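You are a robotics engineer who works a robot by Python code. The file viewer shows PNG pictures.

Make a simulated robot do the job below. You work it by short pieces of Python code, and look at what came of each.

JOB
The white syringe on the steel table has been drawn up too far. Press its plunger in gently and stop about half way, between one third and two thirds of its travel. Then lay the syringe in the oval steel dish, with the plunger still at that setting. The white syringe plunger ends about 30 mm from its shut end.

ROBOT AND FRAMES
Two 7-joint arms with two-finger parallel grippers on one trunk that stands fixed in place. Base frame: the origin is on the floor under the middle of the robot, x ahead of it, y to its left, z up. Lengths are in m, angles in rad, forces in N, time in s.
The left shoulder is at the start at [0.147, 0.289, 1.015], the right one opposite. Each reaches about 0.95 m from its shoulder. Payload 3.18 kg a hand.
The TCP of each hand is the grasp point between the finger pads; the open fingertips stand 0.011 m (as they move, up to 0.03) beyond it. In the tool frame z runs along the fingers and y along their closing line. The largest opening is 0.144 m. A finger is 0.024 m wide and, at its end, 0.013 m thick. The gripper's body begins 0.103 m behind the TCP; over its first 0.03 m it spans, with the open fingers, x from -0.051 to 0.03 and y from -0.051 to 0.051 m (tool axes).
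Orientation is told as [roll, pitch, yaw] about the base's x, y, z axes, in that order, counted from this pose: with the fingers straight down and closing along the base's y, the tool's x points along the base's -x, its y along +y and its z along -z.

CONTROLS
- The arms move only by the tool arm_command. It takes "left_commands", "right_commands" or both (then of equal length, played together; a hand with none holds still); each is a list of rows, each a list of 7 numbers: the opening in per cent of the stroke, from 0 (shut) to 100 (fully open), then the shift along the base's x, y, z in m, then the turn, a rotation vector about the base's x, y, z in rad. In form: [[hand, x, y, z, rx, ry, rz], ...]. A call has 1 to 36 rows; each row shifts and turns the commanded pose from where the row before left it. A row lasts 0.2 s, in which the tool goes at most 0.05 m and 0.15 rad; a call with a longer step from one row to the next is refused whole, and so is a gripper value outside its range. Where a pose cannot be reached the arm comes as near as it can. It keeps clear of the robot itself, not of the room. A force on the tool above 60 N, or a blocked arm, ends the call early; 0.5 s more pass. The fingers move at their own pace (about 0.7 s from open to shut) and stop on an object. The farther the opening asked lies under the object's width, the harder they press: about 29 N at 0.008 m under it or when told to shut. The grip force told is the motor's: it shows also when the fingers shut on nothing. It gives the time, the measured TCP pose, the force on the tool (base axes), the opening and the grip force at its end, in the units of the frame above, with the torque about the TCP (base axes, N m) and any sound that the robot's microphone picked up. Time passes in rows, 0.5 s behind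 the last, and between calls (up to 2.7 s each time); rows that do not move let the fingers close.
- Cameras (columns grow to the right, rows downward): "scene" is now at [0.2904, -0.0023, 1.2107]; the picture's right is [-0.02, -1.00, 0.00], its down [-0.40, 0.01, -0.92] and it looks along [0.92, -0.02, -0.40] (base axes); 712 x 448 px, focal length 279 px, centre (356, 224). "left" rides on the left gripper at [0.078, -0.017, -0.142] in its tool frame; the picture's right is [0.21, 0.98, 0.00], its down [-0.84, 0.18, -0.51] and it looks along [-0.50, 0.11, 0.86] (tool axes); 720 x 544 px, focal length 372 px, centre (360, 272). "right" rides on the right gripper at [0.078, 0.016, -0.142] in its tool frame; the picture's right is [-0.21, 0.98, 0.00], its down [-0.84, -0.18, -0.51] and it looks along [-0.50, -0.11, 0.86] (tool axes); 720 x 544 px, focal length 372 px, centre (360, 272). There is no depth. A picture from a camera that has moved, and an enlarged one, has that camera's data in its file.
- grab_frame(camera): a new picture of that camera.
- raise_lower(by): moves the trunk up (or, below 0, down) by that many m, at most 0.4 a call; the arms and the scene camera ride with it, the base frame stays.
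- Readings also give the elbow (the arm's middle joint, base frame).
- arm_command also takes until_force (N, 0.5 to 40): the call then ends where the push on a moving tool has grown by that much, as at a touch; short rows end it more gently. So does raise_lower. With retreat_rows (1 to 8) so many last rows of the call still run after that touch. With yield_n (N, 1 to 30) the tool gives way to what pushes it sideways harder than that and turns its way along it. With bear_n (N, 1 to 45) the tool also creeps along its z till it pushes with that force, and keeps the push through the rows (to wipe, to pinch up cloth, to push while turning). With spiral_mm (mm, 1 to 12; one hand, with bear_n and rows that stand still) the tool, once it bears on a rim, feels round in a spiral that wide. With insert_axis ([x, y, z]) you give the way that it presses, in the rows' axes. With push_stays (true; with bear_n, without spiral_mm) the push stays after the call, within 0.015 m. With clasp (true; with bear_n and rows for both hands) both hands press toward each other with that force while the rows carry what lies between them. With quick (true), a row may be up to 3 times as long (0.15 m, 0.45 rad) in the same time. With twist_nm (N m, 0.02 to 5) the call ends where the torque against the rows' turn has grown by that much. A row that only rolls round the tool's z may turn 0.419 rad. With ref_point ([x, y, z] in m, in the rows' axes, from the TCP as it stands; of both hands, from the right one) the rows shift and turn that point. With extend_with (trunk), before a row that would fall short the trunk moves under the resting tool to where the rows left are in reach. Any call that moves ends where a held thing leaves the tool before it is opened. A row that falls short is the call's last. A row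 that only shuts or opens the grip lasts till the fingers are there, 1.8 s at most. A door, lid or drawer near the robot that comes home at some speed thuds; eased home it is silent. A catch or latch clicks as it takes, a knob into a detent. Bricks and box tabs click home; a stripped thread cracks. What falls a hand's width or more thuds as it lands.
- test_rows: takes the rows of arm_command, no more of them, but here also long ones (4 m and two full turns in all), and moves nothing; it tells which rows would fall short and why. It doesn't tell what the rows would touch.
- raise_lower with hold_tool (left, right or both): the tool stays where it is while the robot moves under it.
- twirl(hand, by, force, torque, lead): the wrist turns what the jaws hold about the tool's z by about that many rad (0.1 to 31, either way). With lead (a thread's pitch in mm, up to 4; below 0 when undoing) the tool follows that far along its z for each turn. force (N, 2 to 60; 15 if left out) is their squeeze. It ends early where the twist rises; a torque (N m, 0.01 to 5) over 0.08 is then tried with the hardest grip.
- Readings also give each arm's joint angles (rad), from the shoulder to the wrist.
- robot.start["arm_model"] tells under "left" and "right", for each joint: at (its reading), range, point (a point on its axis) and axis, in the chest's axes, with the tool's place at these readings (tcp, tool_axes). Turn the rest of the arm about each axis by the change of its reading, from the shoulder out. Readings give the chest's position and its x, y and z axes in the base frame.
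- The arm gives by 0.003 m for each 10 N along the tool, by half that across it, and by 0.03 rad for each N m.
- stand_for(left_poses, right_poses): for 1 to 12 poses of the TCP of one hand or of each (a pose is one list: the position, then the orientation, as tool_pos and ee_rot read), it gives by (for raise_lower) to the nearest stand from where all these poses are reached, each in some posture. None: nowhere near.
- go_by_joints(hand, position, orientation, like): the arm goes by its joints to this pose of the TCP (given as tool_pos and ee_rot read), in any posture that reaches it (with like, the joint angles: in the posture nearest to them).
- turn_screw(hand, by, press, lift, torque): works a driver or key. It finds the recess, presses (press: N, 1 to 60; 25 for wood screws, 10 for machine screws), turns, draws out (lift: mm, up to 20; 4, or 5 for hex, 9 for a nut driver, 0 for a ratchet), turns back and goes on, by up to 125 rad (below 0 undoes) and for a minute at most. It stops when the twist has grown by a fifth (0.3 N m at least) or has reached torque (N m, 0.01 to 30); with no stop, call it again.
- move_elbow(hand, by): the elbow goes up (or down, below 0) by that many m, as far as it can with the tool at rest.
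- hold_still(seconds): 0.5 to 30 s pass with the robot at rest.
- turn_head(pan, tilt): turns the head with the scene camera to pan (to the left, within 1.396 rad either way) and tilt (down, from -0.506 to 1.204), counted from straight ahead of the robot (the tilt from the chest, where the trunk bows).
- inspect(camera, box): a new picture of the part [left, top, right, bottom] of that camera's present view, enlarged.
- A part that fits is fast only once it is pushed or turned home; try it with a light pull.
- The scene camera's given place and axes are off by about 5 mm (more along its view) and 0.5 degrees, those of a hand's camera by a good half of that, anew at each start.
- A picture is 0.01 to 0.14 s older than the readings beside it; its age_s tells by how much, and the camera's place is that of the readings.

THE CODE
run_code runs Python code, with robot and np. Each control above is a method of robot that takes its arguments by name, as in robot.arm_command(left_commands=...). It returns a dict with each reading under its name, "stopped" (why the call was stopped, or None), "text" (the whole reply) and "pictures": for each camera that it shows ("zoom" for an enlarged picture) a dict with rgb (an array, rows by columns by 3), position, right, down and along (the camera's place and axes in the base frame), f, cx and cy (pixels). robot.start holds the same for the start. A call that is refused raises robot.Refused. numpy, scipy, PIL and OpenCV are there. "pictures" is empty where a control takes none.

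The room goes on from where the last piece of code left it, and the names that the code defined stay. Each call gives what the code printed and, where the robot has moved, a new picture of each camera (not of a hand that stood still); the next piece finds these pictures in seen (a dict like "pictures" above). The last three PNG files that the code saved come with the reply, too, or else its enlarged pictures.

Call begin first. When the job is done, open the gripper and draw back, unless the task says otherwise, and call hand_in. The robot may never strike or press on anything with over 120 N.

Request:
begin()

```text
The code runs in /workdir/runs/start0.
clock: 0.0
left_tool_pos: [0.4096, 0.0835, 1.0861]
left_ee_rot: [0.001, 0.001, 0.002]
left_force: [0.3, -0.2, 0.5]
left_moment: [-0.01, 0.01, -0.04]
left_finger_gap: 0.1439
left_finger_force: 0.1
left_joint angles: [2.686, 0.396, -1.267, 1.88, -1.695, 2.34, -2.323]
left_elbow: [0.4204, 0.4008, 1.2245]
right_tool_pos: [0.3403, -0.2448, 1.0755]
right_ee_rot: [0.001, 0.001, 0.001]
right_force: [1.2, 0.8, -0.4]
right_moment: [0.01, -0.04, 0.02]
right_finger_gap: 0.1436
right_finger_force: 0.0
right_joint angles: [2.649, 0.852, -1.068, 2.217, -1.677, 2.601, -2.522]
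right_elbow: [0.3564, -0.5428, 1.1729]
trunk travel left (down, up): [-0.103, 0.266]
chest position: [0.1283, 0.0008, 1.0255]
chest axes: [[0.8812, 0.0, -0.4727], [0.0, 1.0, 0.0], [0.4727, 0.0, 0.8812]]
head pan, tilt: [-0.023, 0.41]
at 0 s; pictures: scene, right, left
```

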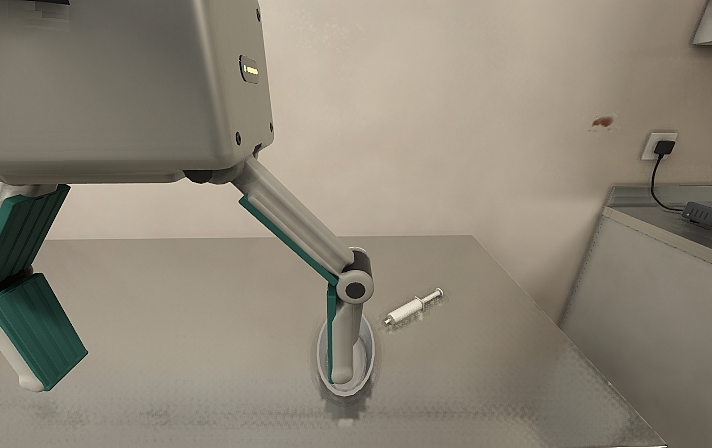

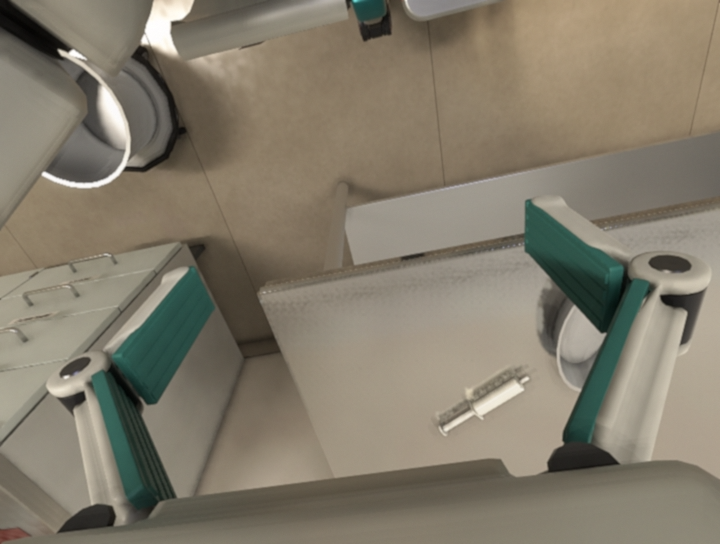

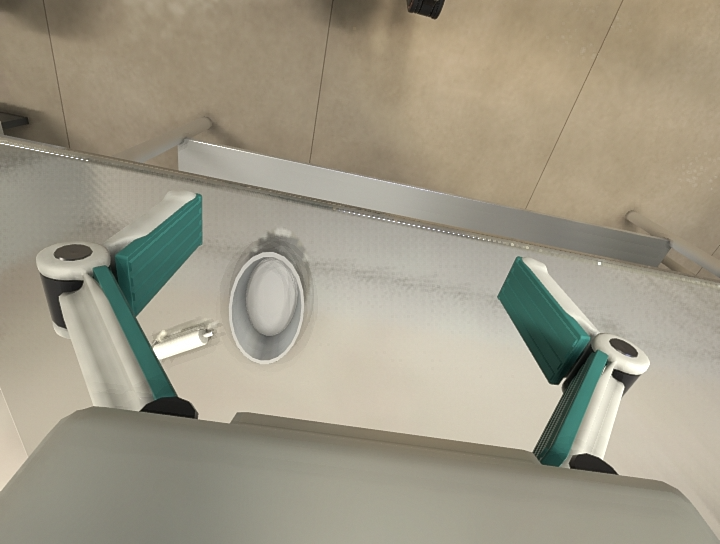

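```python
import numpy as np, cv2
from PIL import Image
print(robot.start.keys())
for k,v in robot.start['pictures'].items():
    print(k,{a:(b if a!='rgb' else b.shape) for a,b in v.items()})
print(robot.start['arm_model'])
r=robot.inspect(camera='scene',box=[300,260,470,420]); 
print(r['text'])
r2=robot.inspect(camera='right',box=[410,330,560,460])
r3=robot.inspect(camera='left',box=[140,230,330,380])
```

```text
dict_keys(['stopped', 'text', 'clock', 'left_tool_pos', 'left_ee_rot', 'left_force', 'left_moment', 'left_finger_gap', 'left_finger_force', 'left_joint angles', 'left_elbow', 'right_tool_pos', 'right_ee_rot', 'right_force', 'right_moment', 'right_finger_gap', 'right_finger_force', 'right_joint angles', 'right_elbow', 'trunk travel left (down, up)', 'chest position', 'chest axes', 'head pan, tilt', 'pictures', 'arm_model'])
scene {'position': array([ 0.2904, -0.0023,  1.2107]), 'right': array([-0.0231, -0.9997,  0.    ]), 'down': array([-0.3986,  0.0092, -0.9171]), 'along': array([ 0.9169, -0.0212, -0.3987]), 'f': 279.2, 'cx': 356.0, 'cy': 224.0, 'age_s': 0.033, 'rgb': (448, 712, 3)}
right {'position': array([ 0.2619, -0.2268,  1.2193]), 'right': array([2.072e-01, 9.783e-01, 6.000e-04]), 'down': array([ 0.8438, -0.179 ,  0.5059]), 'along': array([ 0.4951, -0.1044, -0.8626]), 'f': 372.5, 'cx': 360.0, 'cy': 272.0, 'age_s': 0.028, 'rgb': (544, 720, 3)}
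left {'position': array([0.332 , 0.066 , 1.2274]), 'right': array([-0.2114,  0.9774, -0.0023]), 'down': array([0.8427, 0.1836, 0.5062]), 'along': array([ 0.4951,  0.1051, -0.8624]), 'f': 372.5, 'cx': 360.0, 'cy': 272.0, 'age_s': 0.048, 'rgb': (544, 720, 3)}
{'left': {'at': [2.68606, 0.39654, -1.26659, 1.87937, -1.69419, 2.34084, -2.32373], 'range': [[-1.15192, 2.96706], [-0.40143, 2.56563], [-2.56563, 2.56563], [0.03491, 2.51327], [-2.86234, 2.86234], [-2.86234, 2.86234], [-3.00197, 3.00197]], 'point': [[0.02, 0.2156, 0.0], [0.02, 0.2886, 0.0], [0.0643, 0.3307, 0.0905], [0.1644, 0.4016, 0.316], [0.1512, 0.302, 0.3654], [0.0998, 0.0836, 0.4086], [0.1257, 0.0835, 0.3602]], 'axis': [[0.0, -1.0, 0.0], [-0.898, 0.0, 0.4399], [-0.4058, -0.3861, -0.8284], [0.9077, -0.2764, -0.3158], [0.2252, 0.9558, -0.1892], [0.3202, 0.594, 0.738], [-0.4721, 0.0013, 0.8815]], 'slides': [False, False, False, False, False, False, False], 'tcp': [0.2183, 0.0833, 0.1874], 'tool_axes': [[-0.8815, -0.0019, -0.4721], [-0.0011, 1.0, -0.002], [0.4721, -0.0013, -0.8815]]}, 'right': {'at': [2.64871, 0.85137, -1.06849, 2.2157, -1.67779, 2.60002, -2.52165], 'range': [[-1.15192, 2.96706], [-0.40143, 2.56563], [-2.56563, 2.56563], [0.03491, 2.51327], [-2.86234, 2.86234], [-2.86234, 2.86234], [-3.00197, 3.00197]], 'point': [[0.02, -0.2156, 0.0], [0.02, -0.2886, 0.0], [0.0541, -0.3707, 0.0634], [0.13, -0.5443, 0.2366], [0.1059, -0.454, 0.2983], [0.0426, -0.2452, 0.3662], [0.0685, -0.2452, 0.3177]], 'axis': [[0.0, -1.0, 0.0], [0.881, 0.0, -0.4732], [0.3118, -0.7522, 0.5805], [-0.9435, -0.3172, 0.0957], [-0.2771, 0.9137, 0.2972], [-0.2079, 0.7049, -0.6781], [0.4717, 0.0004, -0.8817]], 'slides': [False, False, False, False, False, False, False], 'tcp': [0.161, -0.2451, 0.1449], 'tool_axes': [[-0.8817, -0.0002, -0.4717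], [-0.0004, 1.0, 0.0003], [0.4717, 0.0004, -0.8817]]}}
2.80 times; it has an f, cx and cy of its own
at 0 s; pictures: 002_zoom.png, 003_zoom.png, 004_zoom.png
```

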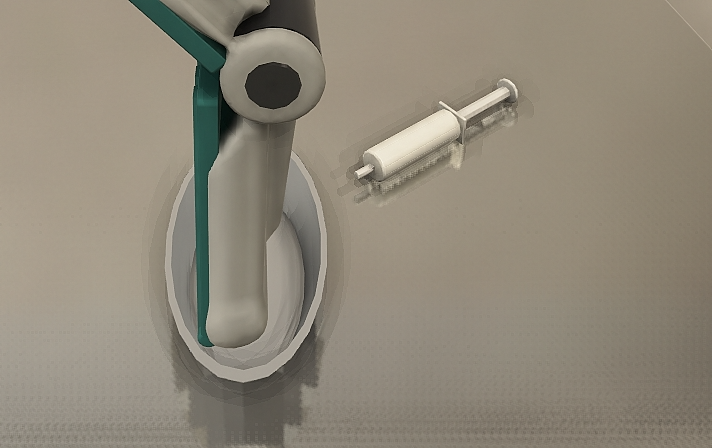

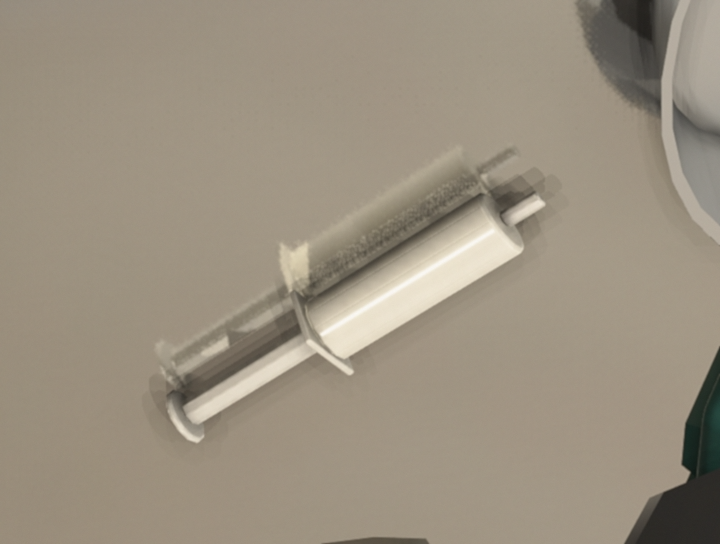

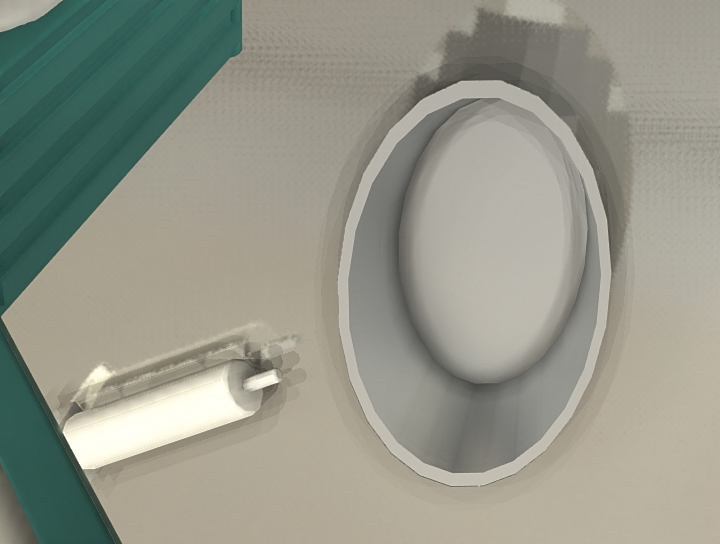

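```python
zs,zr,zl=r['pictures']['zoom'],r2['pictures']['zoom'],r3['pictures']['zoom']
def ray(p,u,v):
    d=np.array(p['along'])+np.array(p['right'])*(u-p['cx'])/p['f']+np.array(p['down'])*(v-p['cy'])/p['f']
    return np.array(p['position']),d/np.linalg.norm(d)
def tri(*obs):
    A=np.zeros((3,3));b=np.zeros(3);R=[ray(*o) for o in obs]
    for o,d in R:
        M=np.eye(3)-np.outer(d,d);A+=M;b+=M@o
    x=np.linalg.solve(A,b)
    return x,[float(np.linalg.norm((np.eye(3)-np.outer(d,d))@(x-o))) for o,d in R]
def onz(p,u,v,z):
    o,d=ray(p,u,v);return o+d*(z-o[2])/d[2]
def proj(p,x):
    q=np.array(x)-np.array(p['position']);z=q@np.array(p['along'])
    return np.array([p['cx']+p['f']*(q@np.array(p['right']))/z,p['cy']+p['f']*(q@np.array(p['down']))/z])
np.set_printoptions(precision=4,suppress=True)
print('tip',tri((zs,357,175),(zr,542,200),(zl,279,376)))
print('tip',tri((zr,542,200),(zl,279,376)))
print('plate',tri((zs,508,90),(zr,186,417)))
print('barrel front',tri((zs,373,166),(zr,505,222),(zl,246,386)))
print('dish near',tri((zs,245,378),(zl,487,85)))
```

```text
tip (array([ 0.7132, -0.0682,  0.8198]), [0.0028299076285689733, 0.006139617285424541, 0.003889695410363881])
tip (array([ 0.7146, -0.0676,  0.8202]), [0.004933831119565897, 0.004933831119565703])
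plate (array([ 0.8058, -0.2028,  0.8214]), [0.0043876766237441875, 0.0043876766237441476])
barrel front (array([ 0.7216, -0.0808,  0.8196]), [0.0025923495864330717, 0.006270363325614264, 0.004091962908182063])
dish near (array([0.5497, 0.0058, 0.8425]), [0.0010170222969259192, 0.001017022296925983])
at 0 s; pictures: none, as the robot has not moved
```

```python
from scipy.spatial.transform import Rotation as Rot
R0=np.diag([-1.,1,-1])
def RR(r,p,y): return Rot.from_euler('xyz',[r,p,y]).as_matrix()@R0
def rpy(R): return Rot.from_matrix(R@R0.T).as_euler('xyz')
S={'last':robot.start,'grip':{'left':100.,'right':100.}}
def pose(h,r=None):
    r=r or S['last']; return np.array(r[h+'_tool_pos']),RR(*r[h+'_ee_rot'])
def mkrows(h,pos=None,R=None,grip=None,step=0.03,astep=0.1,n=None):
    p0,Rc=pose(h)
    d=np.zeros(3) if pos is None else np.array(pos)-p0
    w=np.zeros(3) if R is None else Rot.from_matrix(R@Rc.T).as_rotvec()
    if n is None: n=int(max(1,np.ceil(np.linalg.norm(d)/step),np.ceil(np.linalg.norm(w)/astep)))
    g=S['grip'][h] if grip is None else grip
    return [[float(g)]+list(map(float,d/n))+list(map(float,w/n)) for _ in range(n)]
def show(r,hs=('left','right')):
    print('t',r.get('clock'),'stopped:',r['stopped'])
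    for h in hs:
        print(' ',h,'pos',np.array(r[h+'_tool_pos']),'rot',np.array(r[h+'_ee_rot']),'F',r[h+'_force'],'M',r[h+'_moment'],'gap',r[h+'_finger_gap'],'gf',r[h+'_finger_force'])
    for l in r['text'].split('\n'):
        if 'sound' in l or 'short' in l or 'hear' in l: print('  !!',l)
def cmd(left=None,right=None,**k):
    a={}
    if left is not None: a['left_commands']=left
    if right is not None: a['right_commands']=right
    r=robot.arm_command(**a,**k)
    if left is not None: S['grip']['left']=left[-1][0]
    if right is not None: S['grip']['right']=right[-1][0]
    S['last']=r
    show(r,[h for h,x in (('left',left),('right',right)) if x is not None])
    return r
def move(h,pos=None,R=None,grip=None,step=0.03,astep=0.1,**k):
    return cmd(**{h:mkrows(h,pos,R,grip,step,astep)},**k)
L=mkrows('left',[0.55,0.16,1.02],RR(0,0,0),n=16)
Rr=mkrows('right',[0.73,-0.17,0.98],RR(0,0,0),n=16)
print(robot.test_rows(left_commands=L,right_commands=Rr)['text'])
```

```text
right hand would fall short: row 15, 16 (row 15: joint 7 at its end (1 is at the shoulder); short by 0.011 m and 0.0 rad; another posture of the arm reaches the last pose; with extend_with the robot looks for a place from which the rows are in reach)
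at 0 s; pictures: scene
```

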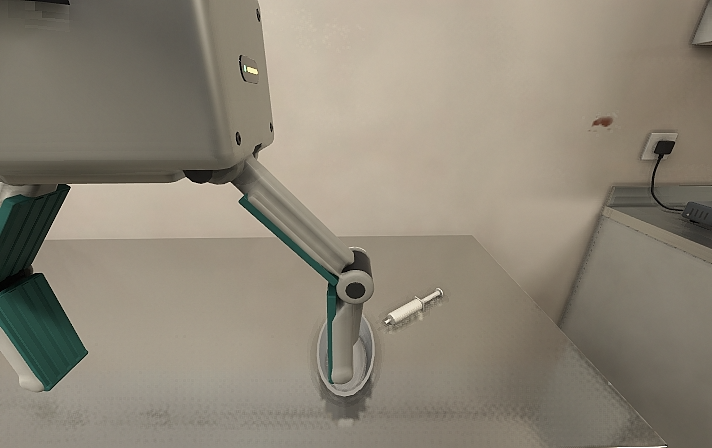

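```python
from scipy.optimize import least_squares
AM=robot.start['arm_model']
def chest(r=None):
    r=r or S['last']; return np.array(r['chest position']),np.array(r['chest axes']).T
def fk(h,q,r=None,pts=False):
    m=AM[h];R=np.eye(3);t=np.zeros(3);P=[]
    for i in range(7):
        a=np.array(m['axis'][i]);a/=np.linalg.norm(a);p=np.array(m['point'][i])
        P.append(R@p+t)
        Ri=Rot.from_rotvec(a*(q[i]-m['at'][i])).as_matrix()
        t=R@(p-Ri@p)+t;R=R@Ri
    c,C=chest(r)
    pos=c+C@(R@np.array(m['tcp'])+t);Rt=C@R@np.array(m['tool_axes']).T
    if pts: return pos,Rt,[c+C@x for x in P]
    return pos,Rt
for h in ('left','right'):
    p,R,P=fk(h,robot.start[h+'_joint angles'],pts=True);print(p,rpy(R),P[3],P[5])
def ik(h,pos,R,q0,w=0.01):
    lo,hi=np.array(AM[h]['range']).T
    def f(q):
        p,Rq=fk(h,q);return np.r_[(p-pos)*10,Rot.from_matrix(Rq@R.T).as_rotvec()*3,w*(q-q0)]
    s=least_squares(f,np.clip(q0,lo+1e-3,hi-1e-3),bounds=(lo,hi))
    return s.x,np.linalg.norm(s.fun[:6])
def iks(h,pos,R,n=25):
    lo,hi=np.array(AM[h]['range']).T;out=[]
    rng=np.random.default_rng(0)
    for i in range(n):
        q,e=ik(h,np.array(pos),R,rng.uniform(lo,hi)*0.8+0.2*(lo+hi)/2,w=0.003)
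        if e<0.01: out.append((np.min(np.minimum(q-lo,hi-q)),q,fk(h,q,pts=True)[2][3]))
    out.sort(key=lambda x:-x[0])
    return out
for h,pos,R in [('left',[0.745,-0.11,0.82],RR(0,0,-0.97)),('left',[0.63,0.0,0.83],RR(0,0,0)),('left',[0.62,-0.05,0.92],RR(0,0,-1.57)),('right',[0.62,-0.15,0.92],RR(1.57,0,0)),('right',[0.62,-0.15,0.92],RR(0,-1.57,1.57)),('right',[0.62,-0.15,0.92],RR(0,-1.0,1.57))]:
    q,e=ik(h,np.array(pos),R,np.array(robot.start[h+'_joint angles']));print(h,pos,'z',R[:,2],'x',R[:,0],'\n   near',q,round(e,4),fk(h,q,pts=True)[2][3])
```

```text
[0.4094 0.0839 1.0871] [-0.0009 -0.0006  0.0018] [0.4226 0.4022 1.2263] [0.4093 0.0841 1.3381]
[ 0.3381 -0.2447  1.0769] [-0.0006  0.0015  0.0007] [ 0.3545 -0.5437  1.1725] [ 0.3385 -0.2445  1.3279]
left [0.745, -0.11, 0.82] z [ 0.  0. -1.] x [-0.5653  0.8249  0.    ] 
   near [ 2.4592 -0.1322 -2.0652  1.2596 -1.5713  1.2287 -3.002 ] 1.1298 [0.4812 0.2141 1.1402]
left [0.63, 0.0, 0.83] z [ 0.  0. -1.] x [-1.  0.  0.] 
   near [ 2.2339  0.152  -1.6216  1.4405 -2.0144  1.9076 -2.4716] 0.0 [0.5054 0.3136 1.0764]
left [0.62, -0.05, 0.92] z [ 0.  0. -1.] x [-0.0008  1.      0.    ] 
   near [ 2.868   0.0425 -2.102   1.9455 -1.5711  0.9342 -3.002 ] 1.5895 [0.4102 0.2779 1.268 ]
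right [0.62, -0.15, 0.92] z [ 0.      1.     -0.0008] x [-1.  0.  0.] 
   near [ 1.0131  0.508  -0.1527  1.7586 -1.5705  1.6073 -3.002 ] 0.0194 [ 0.3321 -0.4607  0.7535]
right [0.62, -0.15, 0.92] z [ 0.0008  1.     -0.0008] x [-0.     -0.0008 -1.    ] 
   near [ 2.1768  1.0297 -1.9882  1.753  -2.5894 -1.0562 -1.705 ] 0.0003 [ 0.358  -0.585   1.0275]
right [0.62, -0.15, 0.92] z [ 0.0007  0.8415 -0.5403] x [-0.0004 -0.5403 -0.8415] 
   near [ 2.8458  0.7644 -2.5656  1.814  -2.7851 -0.9265 -1.4315] 0.0003 [ 0.3591 -0.5274  1.191 ]
at 0 s; pictures: none, as the robot has not moved
```

```python
L=mkrows('left',[0.62,-0.03,1.0],RR(0,0,0.3))
print(robot.test_rows(left_commands=L)['text'])
r=cmd(left=L)
print(r['text'])
V={}
V['l1']=robot.grab_frame(camera='left')['pictures']['left']
```

```text
every row is in reach
t 2.7 stopped: None
  left pos [ 0.6191 -0.0301  1.0012] rot [-0.005 -0.001  0.298] F [0.0, 0.6, 0.4] M [-0.03, 0.0, -0.01] gap 0.1439 gf 0.0
clock: 2.7
left_tool_pos: [0.6191, -0.0301, 1.0012]
left_ee_rot: [-0.005, -0.001, 0.298]
left_force: [0.0, 0.6, 0.4]
left_moment: [-0.03, 0.0, -0.01]
left_finger_gap: 0.1439
left_finger_force: 0.0
left_joint angles: [2.513, 0.024, -1.566, 1.18, -1.913, 2.18, -2.41]
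left_elbow: [0.4724, 0.2675, 1.1748]
right_tool_pos: [0.3401, -0.245, 1.0755]
right_ee_rot: [0.001, 0.001, 0.001]
right_force: [0.1, 0.0, -0.4]
right_moment: [0.01, -0.02, -0.05]
right_finger_gap: 0.144
right_finger_force: 0.0
right_joint angles: [2.635, 0.853, -1.072, 2.22, -1.679, 2.594, -2.52]
right_elbow: [0.3548, -0.5434, 1.1711]
left joints allow a turn about the tool's z of: [0.524, -5.76]
trunk travel left (down, up): [-0.103, 0.266]
chest position: [0.1272, 0.0001, 1.0265]
chest axes: [[0.8851, 0.0, -0.4655], [0.0, 1.0, 0.0], [0.4655, 0.0, 0.8851]]
head pan, tilt: [-0.023, 0.41]
at 3 s; pictures: scene, left
```

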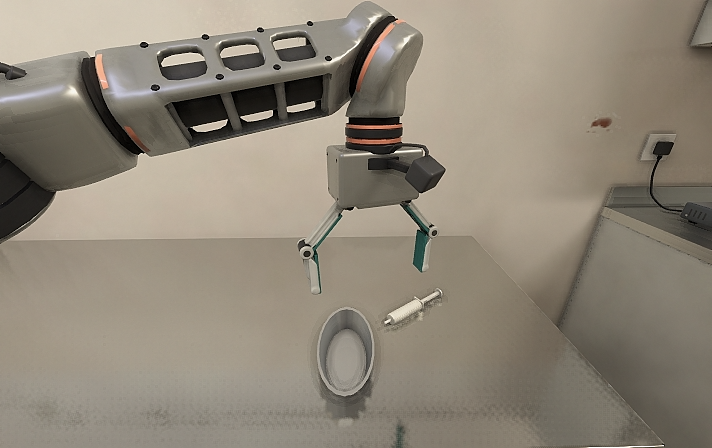

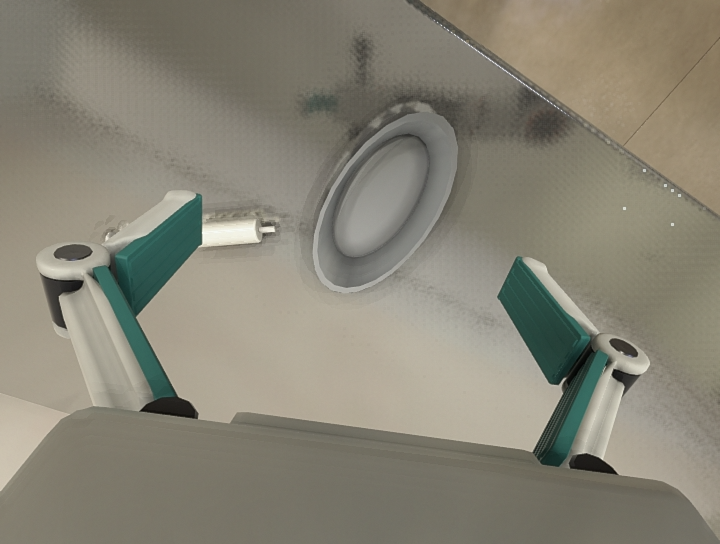

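```python
def zoom(cam,box): return robot.inspect(camera=cam,box=[int(b) for b in box])['pictures']['zoom']
def save(p,name): Image.fromarray(p['rgb']).save(name)
V['s_syr']=zoom('scene',[355,270,474,345])
V['s_dish']=zoom('scene',[265,300,425,402])
V['l1_dish']=zoom('left',[250,95,520,300])
L=mkrows('left',[0.70,-0.06,0.96],RR(0,0,2.175))
print(robot.test_rows(left_commands=L)['text'])
r=cmd(left=L)
V['l2']=robot.grab_frame(camera='left')['pictures']['left']
print(r['left_joint angles'])
```

```text
left hand would fall short: row 19 (row 19: the arm would meet the robot's body; short by 0.005 m and 0.105 rad; no clear posture reaches the last pose from here; it does with the tool turned by [-0.052, -0.262, 0.0] rad about the base axes; with extend_with the robot looks for a place from which the rows are in reach)
t 7.3 stopped: None
  left pos [ 0.6974 -0.0587  0.9607] rot [0.003 0.002 2.035] F [-0.5, 0.0, -0.5] M [-0.01, 0.03, 0.01] gap 0.1439 gf 0.0
  !! left hand out of reach, approached as far as the arm can: row 19 (row 19: the arm would meet the robot's body; short by 0.005 m and 0.105 rad)
[2.351, -0.201, -1.415, 0.707, -2.316, 2.332, -1.023]
at 7 s; pictures: scene, left, 011_zoom.png, 012_zoom.png, 013_zoom.png
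```

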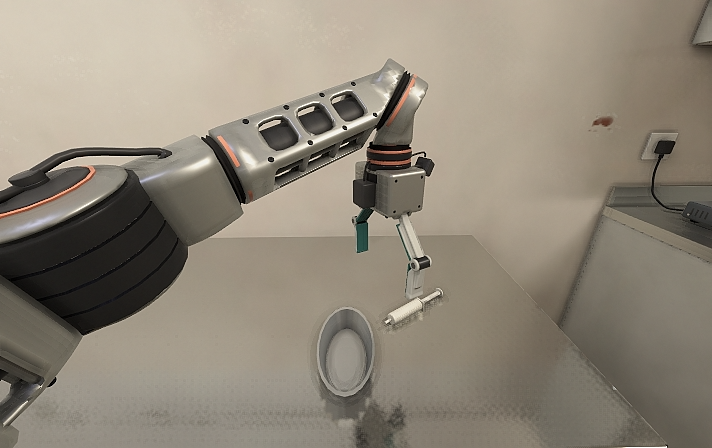

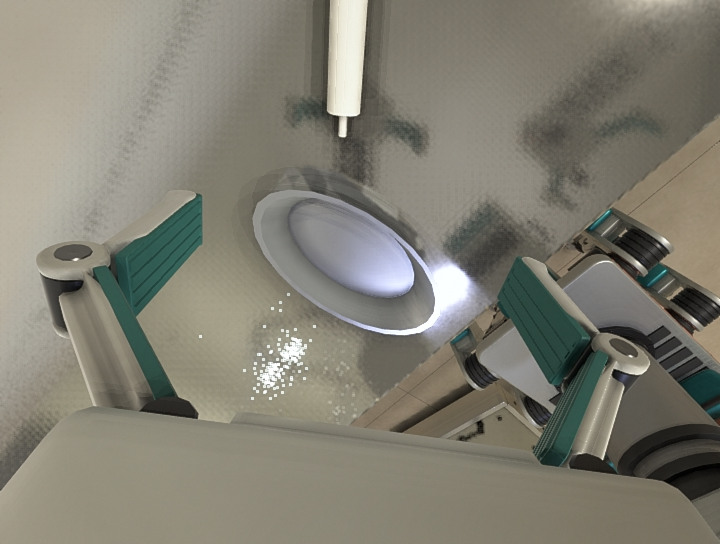

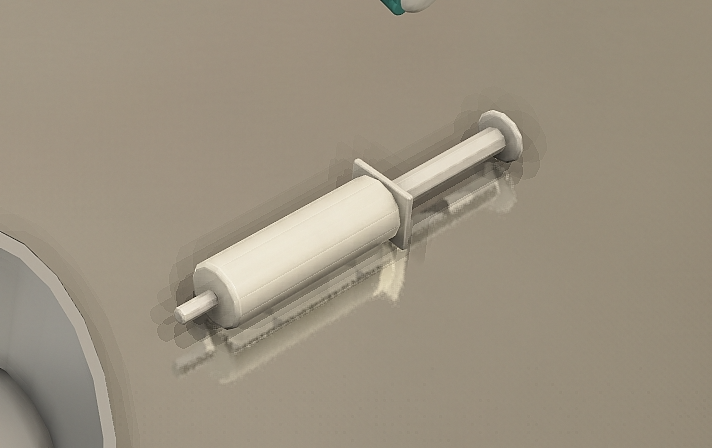

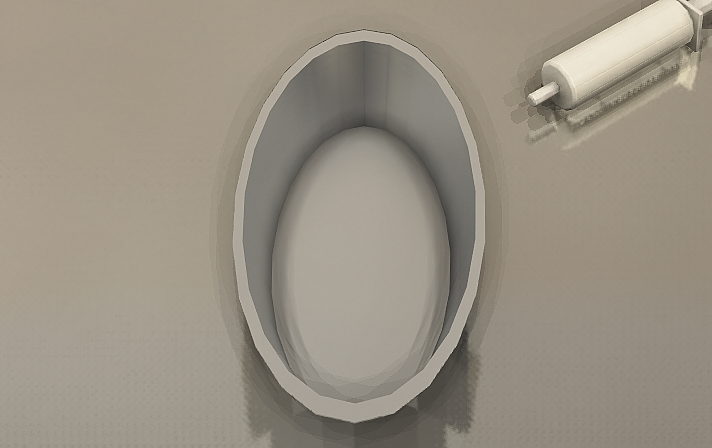

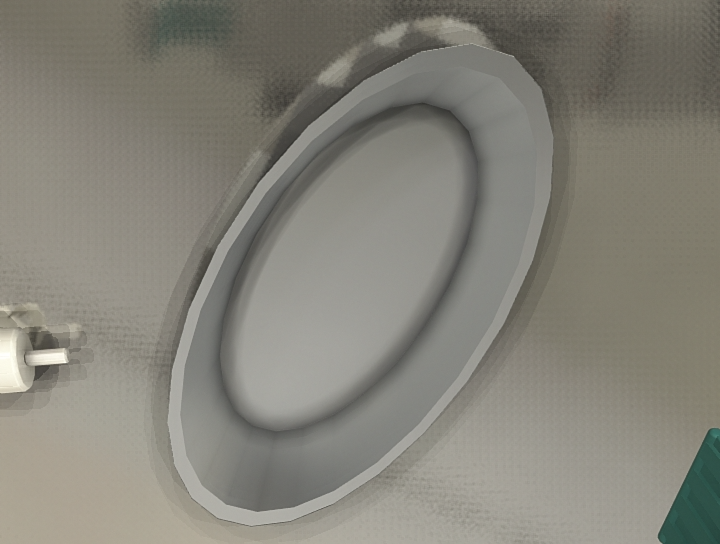

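```python
V['l2_tip']=zoom('left',[255,0,435,150])
print('tip',tri((V['s_syr'],181,315),(V['l1_dish'],68,356),(V['l2'],343,136),(zr,542,200),(zl,279,376)))
print('tip L',tri((V['l1_dish'],68,356),(V['l2'],343,136),(zl,279,376)))
print('dish near rim',tri((V['s_dish'],355,421),(V['l1_dish'],514,56),(zl,487,81)))
print('dish far rim',tri((V['s_dish'],363,30),(V['l1_dish'],213,518),(zl,470,486)))
for h,pos,R in [('right',[0.75,-0.125,0.96],RR(0,0,2.175)),('right',[0.75,-0.125,0.82],RR(0,0,2.175)),('right',[0.63,0.0,0.83],RR(0,0,3.14)),('right',[0.63,0.0,0.83],RR(0,0,0)),('right',[0.6,-0.07,0.93],RR(0,0,-1.57))]:
    print(h,pos,rpy(R))
    for m,q,e in iks(h,pos,R,14)[:4]: print('   ',round(m,2),q,e)
L=mkrows('left',[0.52,0.22,1.03],RR(0,0,0.6))
t=robot.test_rows(left_commands=L)['text'];print(t)
if 'every row' in t: r=cmd(left=L)
```

```text
tip (array([ 0.7199, -0.0691,  0.8134]), [0.0028673648075766287, 0.0007301042655098597, 0.0023514550338941793, 0.00696054090478743, 0.004085002192163969])
tip L (array([ 0.7213, -0.0695,  0.807 ]), [0.0011251584603770098, 0.00037238600368604517, 0.0007900772326625456])
dish near rim (array([0.555 , 0.0064, 0.833 ]), [0.0015521715371711088, 0.002200602252445977, 0.0028088265143779707])
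dish far rim (array([0.7538, 0.0086, 0.8192]), [0.003445325692553192, 0.0014537395310826346, 0.0033814233440039774])
right [0.75, -0.125, 0.96] [0.    0.    2.175]
    0.34 [ 2.2777  0.1833 -1.335   0.937  -2.5221  2.4696  0.7857] [ 0.5033 -0.3253  1.0976]
    0.33 [ 2.6354  0.1192 -2.162   0.937  -1.4288  1.8854  0.9995] [ 0.4658 -0.3063  1.1959]
    0.31 [ 2.2978  0.1878 -1.3807  0.9374  2.5511 -2.4266 -0.4658] [ 0.5017 -0.3266  1.1033]
    0.0 [ 2.1974  0.1563 -1.1477  0.937  -2.8623  2.6762  0.6112] [ 0.5086 -0.3173  1.0745]
right [0.75, -0.125, 0.82] [0.    0.    2.175]
    0.64 [ 2.0277  0.2593 -1.3202  1.1291  2.2182 -2.2146 -0.538 ] [ 0.5091 -0.3529  1.008 ]
    0.56 [ 1.9812  0.2455 -1.2301  1.129   2.1942 -2.2986 -0.493 ] [ 0.5093 -0.3487  0.9939]
    0.38 [ 2.4723  0.1781 -2.1843  1.1286 -1.4192  1.5583  1.2483] [ 0.4898 -0.3282  1.1409]
    0.24 [ 1.9817  0.2455 -1.2309  1.1286 -2.626   2.2976  0.9692] [ 0.5094 -0.3487  0.9941]
right [0.63, 0.0, 0.83] [0.   0.   3.14]
    0.55 [ 2.1252  0.1534 -1.4645  1.4549 -2.2359  2.0885  0.5986] [ 0.5131 -0.3137  1.0389]
    0.54 [ 2.0634  0.1445 -1.3812  1.4553  2.3186 -2.1927 -1.0594] [ 0.5141 -0.3109  1.019 ]
    0.54 [ 2.1095  0.1518 -1.4435  1.4553  2.324  -2.1143 -1.1064] [ 0.5135 -0.3132  1.0339]
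    0.49 [ 2.0595  0.1435 -1.3759  1.4549 -2.376   2.1995  0.5334] [ 0.5142 -0.3105  1.0178]
right [0.63, 0.0, 0.83] [0. 0. 0.]
    0.55 [ 2.3295  0.1472 -1.7392  1.4554 -1.8493  1.7812 -2.4222] [ 0.5028 -0.3118  1.104 ]
    0.49 [ 2.4749  0.1076 -1.9377  1.4554 -1.5843  1.582  -2.3951] [ 0.4888 -0.2989  1.1489]
    0.43 [ 2.3939  0.1338 -1.8265  1.4558  2.4364 -1.6916  1.7654] [ 0.4973 -0.3074  1.124 ]
    0.41 [ 2.5567  0.0708 -2.0524  1.4554 -1.4272  1.4746 -2.4023] [ 0.4782 -0.287   1.1733]
right [0.6, -0.07, 0.93] [ 0.    0.   -1.57]
    0.53 [ 2.4342  0.3447 -1.5883  1.6215 -1.9009  2.0387 -0.9648] [ 0.4791 -0.3824  1.1406]
    0.29 [ 2.6758  0.3037 -1.9061  1.6215 -1.5219  1.7244 -0.9224] [ 0.4473 -0.3695  1.2096]
    0.24 [ 2.7259  0.2852 -1.9734  1.6215 -1.442   1.6639 -0.9281] [ 0.4393 -0.3636  1.2235]
    0.22 [ 2.7494  0.2751 -2.0053  1.6215 -1.4038  1.636  -0.9327] [ 0.4353 -0.3604  1.2299]
every row is in reach
t 11.0 stopped: None
  left pos [0.5189 0.2208 1.0321] rot [-0.003 -0.003  0.599] F [0.2, -1.1, 0.4] M [-0.01, 0.02, 0.01] gap 0.1439 gf 0.1
at 11 s; pictures: scene, left, 018_zoom.png
```

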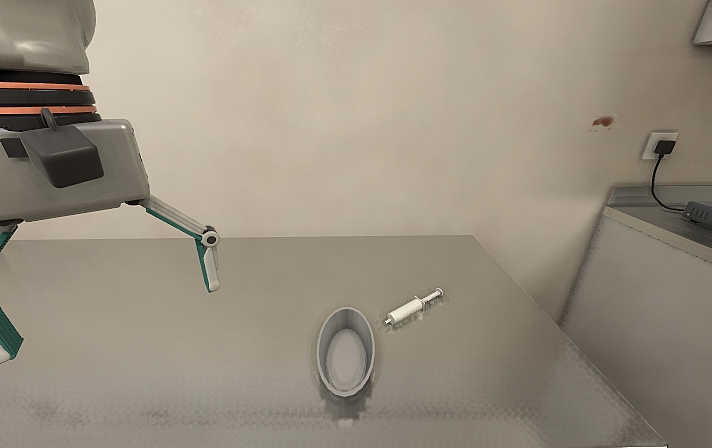

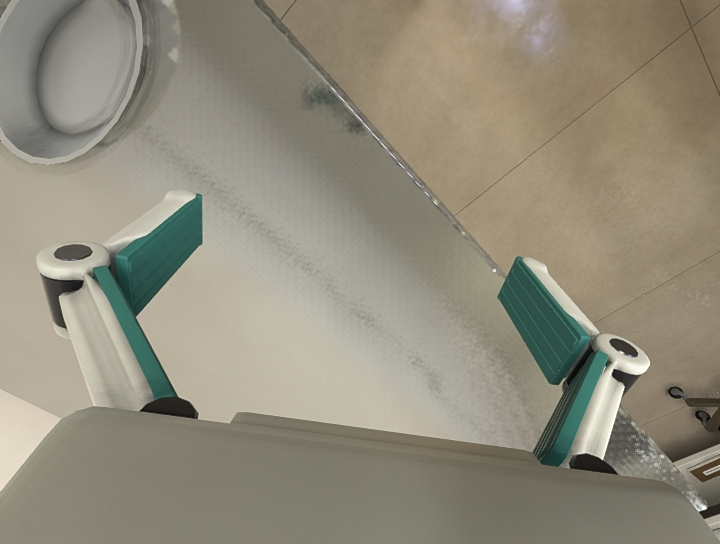

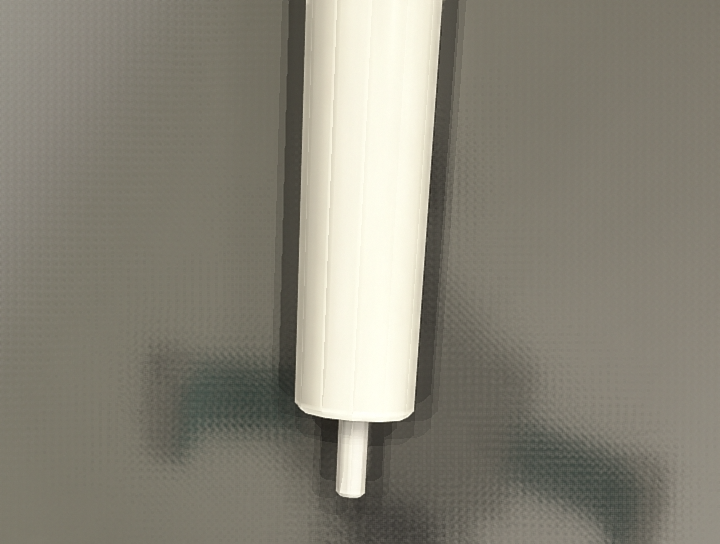

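```python
def safe(h,pos=None,R=None,grip=None,step=0.03,astep=0.1,**k):
    rows=mkrows(h,pos,R,grip,step,astep)
    t=robot.test_rows(**{h+'_commands':rows})['text']
    if 'every row' not in t:
        print('NOT RUN:',t);return None
    return cmd(**{h:rows},**k)
r=safe('right',[0.72,-0.13,0.97],RR(0,0,-0.97))
if r:
    print(r['right_joint angles'])
    V['r1']=robot.grab_frame(camera='right')['pictures']['right']
    c=proj(V['r1'],[0.765,-0.135,0.81]);print(c)
    V['r1z']=zoom('right',[c[0]-130,c[1]-100,c[0]+130,c[1]+100])
```

```text
t 14.4 stopped: None
  right pos [ 0.7183 -0.13    0.9696] rot [-0.011  0.    -0.974] F [-0.2, -0.2, -0.1] M [0.01, -0.02, 0.0] gap 0.144 gf 0.1
[2.386, 0.271, -1.508, 1.105, -2.224, 2.337, -2.164]
[410.0143 195.6336]
at 14 s; pictures: scene, right, 025_zoom.png
```

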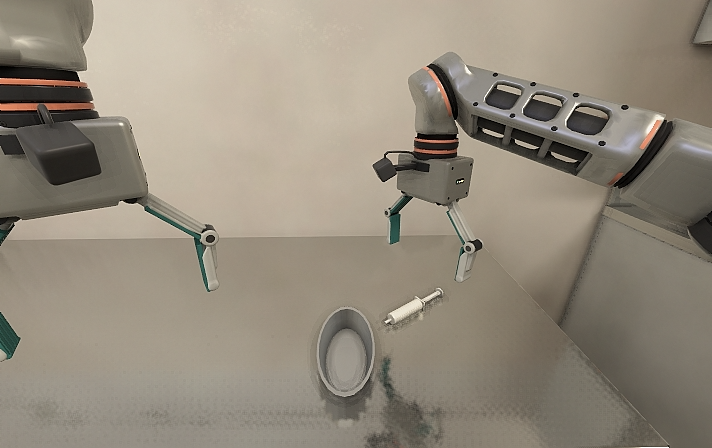

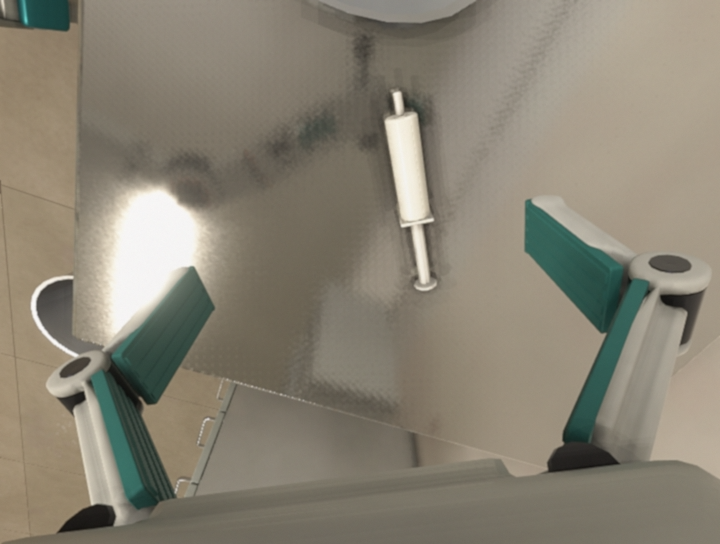

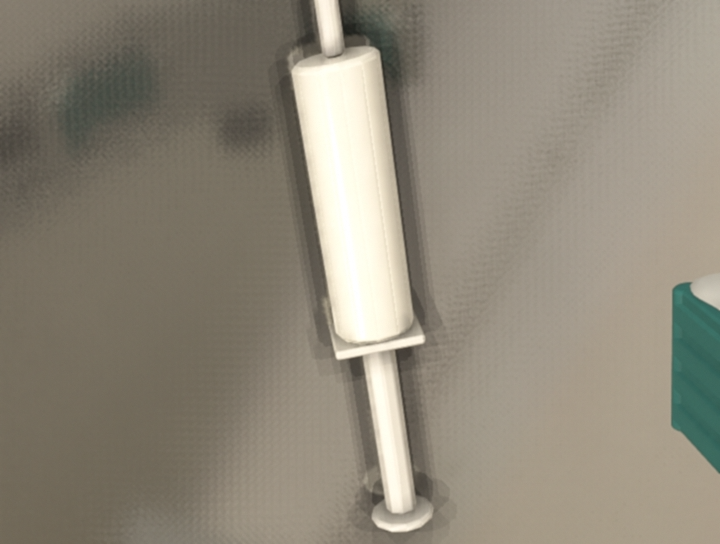

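```python
V['r1z']=zoom('right',[260,75,560,302])
r=safe('right',[0.73,-0.16,0.96],RR(0,0,-2.5))
if r:
    V['r2']=robot.grab_frame(camera='right')['pictures']['right']
    c=proj(V['r2'],[0.765,-0.135,0.81]);print(c)
    V['r2z']=zoom('right',[max(0,c[0]-150),max(0,c[1]-113),max(0,c[0]-150)+300,max(0,c[1]-113)+227])
    r=safe('right',[0.765,-0.15,0.93],RR(0,0,2.15))
if r:
    print(r['right_joint angles'])
    V['r3']=robot.grab_frame(camera='right')['pictures']['right']
    c=proj(V['r3'],[0.765,-0.135,0.81]);print(c)
    V['r3z']=zoom('right',[max(0,c[0]-200),max(0,c[1]-150),max(0,c[0]-200)+400,max(0,c[1]-150)+302])
```

```text
t 18.3 stopped: None
  right pos [ 0.7307 -0.1595  0.9623] rot [ 0.006  0.001 -2.493] F [-0.7, 0.1, 0.2] M [0.01, -0.04, -0.01] gap 0.144 gf 0.1
[347.6101 112.5013]
t 22.2 stopped: None
  right pos [ 0.7654 -0.1503  0.9288] rot [ 0.006 -0.004  2.145] F [-0.7, 0.2, -0.1] M [0.01, -0.02, 0.04] gap 0.1438 gf 0.1
[2.246, 0.218, -1.388, 0.913, -2.445, 2.368, 0.826]
[351.5182 199.1716]
at 22 s; pictures: scene, right, 027_zoom.png, 031_zoom.png, 035_zoom.png
```

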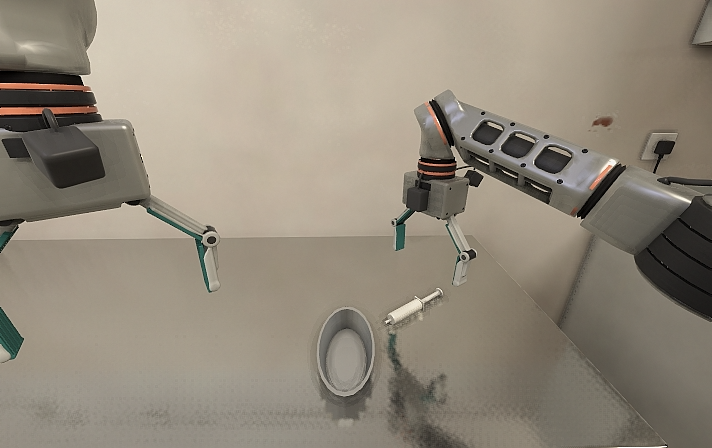

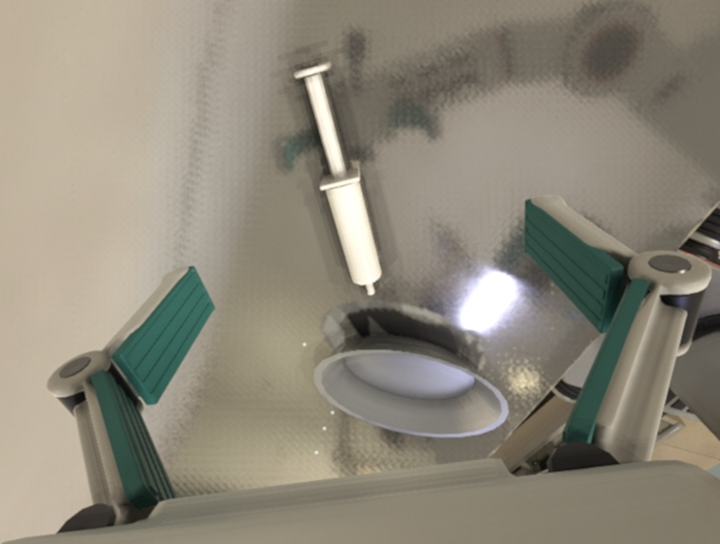

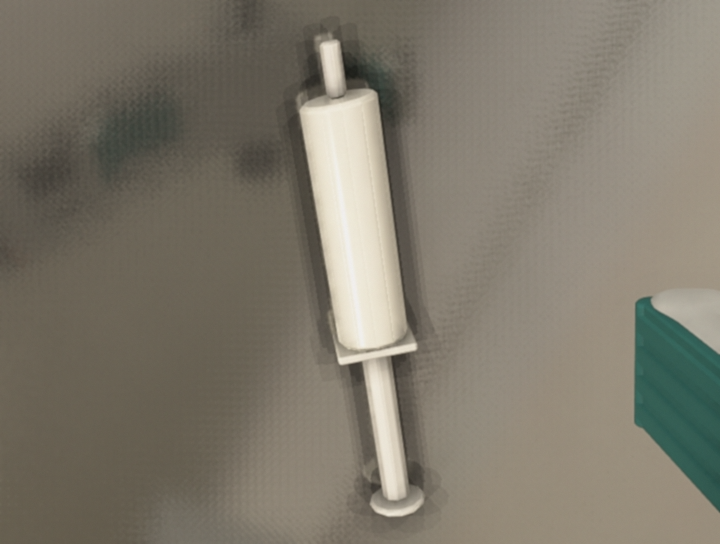

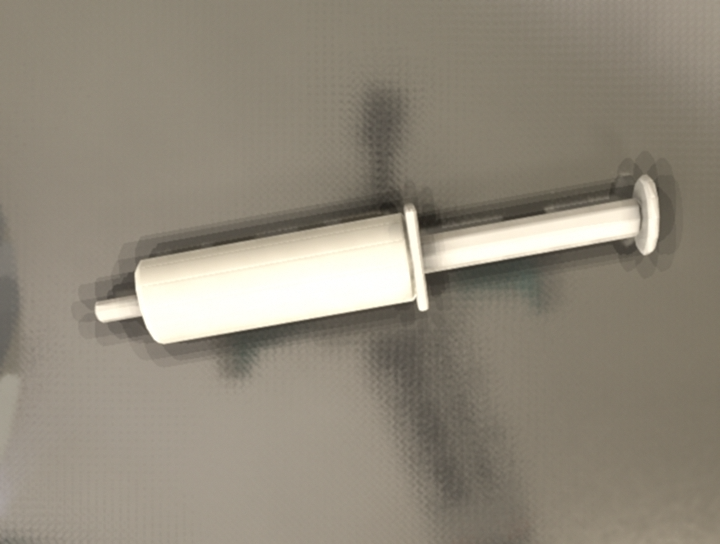

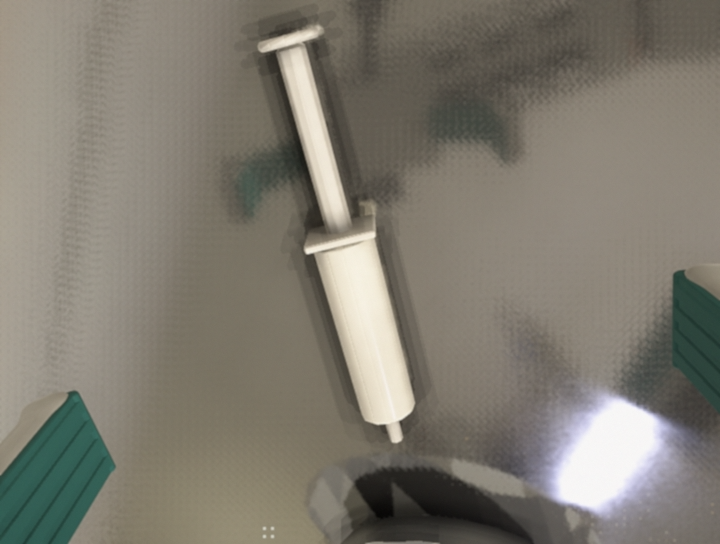

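```python
a,b,c=V['r1z'],V['r2z'],V['r3z']
tip,e=tri((a,330,43),(b,98,311),(c,395,438));print('tip',tip,e)
pl,e=tri((a,397,500),(b,646,214),(c,290,39));print('plate',pl,e)
f1,e=tri((a,415,346),(b,410,207),(c,307,249));print('fl far top',f1,e)
f2,e=tri((a,341,361),(b,424,308),(c,374,233));print('fl near top',f2,e)
bf,e=tri((a,338,101),(b,148,302));print('barrel front',bf,e)
ax=(pl-tip)/np.linalg.norm(pl-tip);print('axis',ax,np.arctan2(ax[1],ax[0]),'len',np.linalg.norm(pl-tip))
fm=(f1+f2)/2
print('flange w',np.linalg.norm(f1-f2),'s flange',(fm-tip)@ax,'s bf',(bf-tip)@ax,'flange->plate',(pl-fm)@ax)
z=(tip[2]+pl[2])/2
print('barrel dia',np.linalg.norm(onz(b,270,238,z)-onz(b,283,325,z)),'plate dia',np.linalg.norm(onz(b,645,175,z)-onz(b,648,255,z)),'rod',np.linalg.norm(onz(b,530,213,z)-onz(b,535,255,z)))
for n,uv in dict(tip=(96,311),bf=(148,302),flF=(409,258),flB=(419,256),plF=(641,215),plB=(651,214)).items():
    print(n,(onz(b,*uv,z)-tip)@ax)
```

```text
tip [ 0.7221 -0.0676  0.8159] [0.0008200182444230805, 0.0011725911936311816, 0.0015458819741712654]
plate [ 0.8149 -0.2042  0.8157] [0.0007014544266834271, 0.0007979485865459571, 0.0007726641037999109]
fl far top [ 0.7877 -0.141   0.8258] [0.000935603902537078, 0.000894932979875635, 0.0007691142728089673]
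fl near top [ 0.7662 -0.1557  0.8267] [0.0004035829846880065, 0.0009450397442670871, 0.0010783078186281578]
barrel front [ 0.7305 -0.0811  0.8196] [0.000619147452341769, 0.000619147452341775]
axis [ 0.562  -0.8271 -0.0012] -0.9740057930641056 len 0.1651182897165981
flange w 0.02611460044412538 s flange 0.09758275230641729 s bf 0.015877581904807623 flange->plate 0.06753553741018078
barrel dia 0.024467859743489827 plate dia 0.021315635498307055 rod 0.011452849538181889
tip -0.0017418249007916799
bf 0.014619718437463283
flF 0.09455206593297011
flB 0.09755943831897908
plF 0.16283208188888604
plB 0.1657101687231415
at 22 s; pictures: none, as the robot has not moved
```

```python
G=tip+0.076*ax; YAW=np.arctan2(ax[1],ax[0])+np.pi
print(G,YAW)
r=safe('right',[G[0],G[1],0.875],RR(0,0,YAW),grip=36,step=0.012)
V['r4']=robot.grab_frame(camera='right')['pictures']['right']
V['s4']=zoom('scene',[355,255,474,345])
print(proj(V['r4'],tip),proj(V['r4'],pl),proj(V['r4'],G))
```

```text
[ 0.7648 -0.1305  0.8159] 2.1675868605256876
t 23.8 stopped: None
  right pos [ 0.7625 -0.131   0.8759] rot [0.002 0.004 2.167] F [0.6, 0.0, 1.0] M [0.04, -0.01, 0.02] gap 0.0521 gf 0.1
[380.8228 314.9923] [314.4578  28.7227] [356.5724 210.3863]
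at 24 s; pictures: scene, right, 040_zoom.png
```

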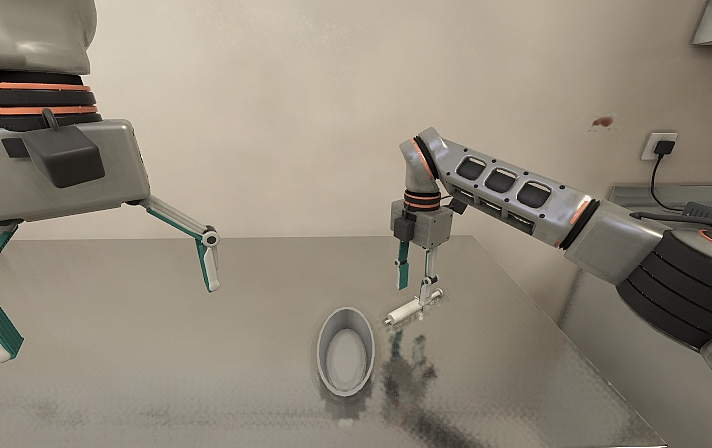

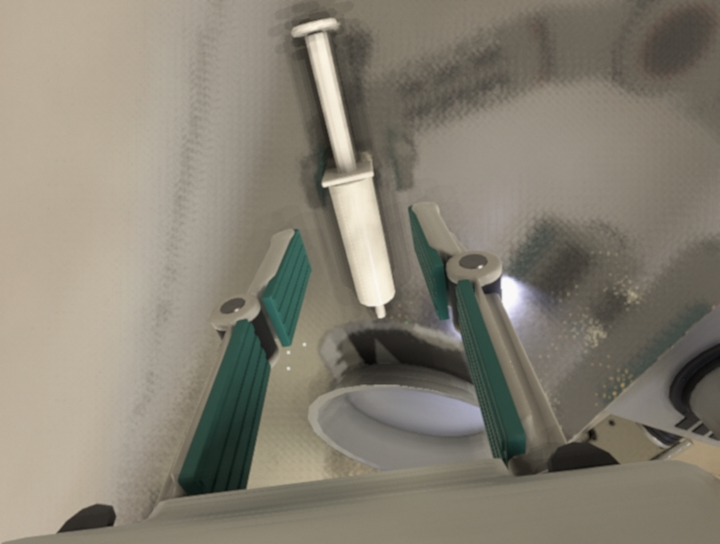

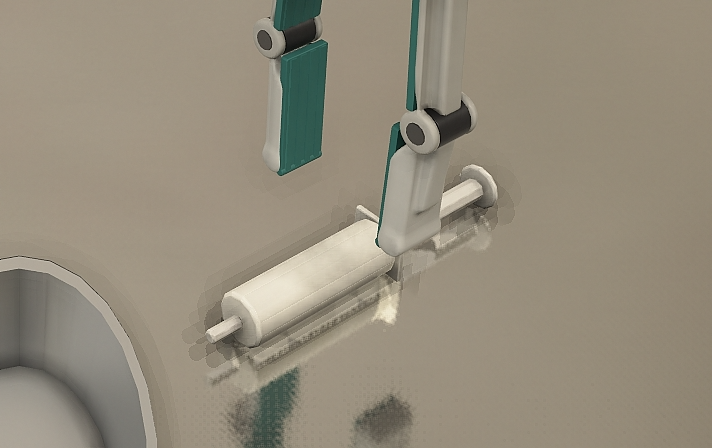

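```python
r=safe('right',[G[0],G[1],0.846],RR(0,0,YAW),step=0.008,until_force=3)
if r and not r['stopped']:
    r=safe('right',[G[0],G[1],0.822],RR(0,0,YAW),step=0.0012,until_force=2.5)
    print(r['text'][:400])
    r=robot.hold_still(seconds=0.6);S['last']=r;show(r,['right'])
V['s5']=zoom('scene',[355,270,474,345])
```

```text
t 25.5 stopped: None
  right pos [ 0.7666 -0.1303  0.8456] rot [-0.001 -0.006  2.177] F [0.2, 0.1, 0.4] M [-0.01, 0.01, 0.0] gap 0.0521 gf 0.0
t 29.2 stopped: stopped in row 16 (right hand): the force on the tool changed by as much as was asked; the commanded pose now lies on the row's line, as far along as the tool got
  right pos [ 0.7648 -0.1295  0.8298] rot [-0.004  0.005  2.166] F [1.0, -0.2, 0.1] M [-0.02, 0.0, 0.0] gap 0.0521 gf 0.1
clock: 29.2
left_tool_pos: [0.5188, 0.2197, 1.0329]
left_ee_rot: [0.0, -0.002, 0.6]
left_force: [-0.8, 0.6, -0.8]
left_moment: [-0.04, 0.0, 0.0]
left_finger_gap: 0.1439
left_finger_force: 0.2
left_joint angles: [2.571, 0.737, -1.422, 1.883, -1.977, 2.436, -2.215]
left_elbow: [0.4, 0.5108, 1.1577]
right_tool_pos: [0.7648, -0.1295, 0.8298]
right_ee_rot: [-0.004, 0.005, 2.166]
right_force: [1.0, -0.2
t 29.8 stopped: None
  right pos [ 0.7648 -0.1294  0.8299] rot [-0.004  0.003  2.167] F [-0.4, -0.5, 0.1] M [-0.01, 0.01, 0.02] gap 0.0521 gf 0.3
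at 30 s; pictures: scene, right, 047_zoom.png
```

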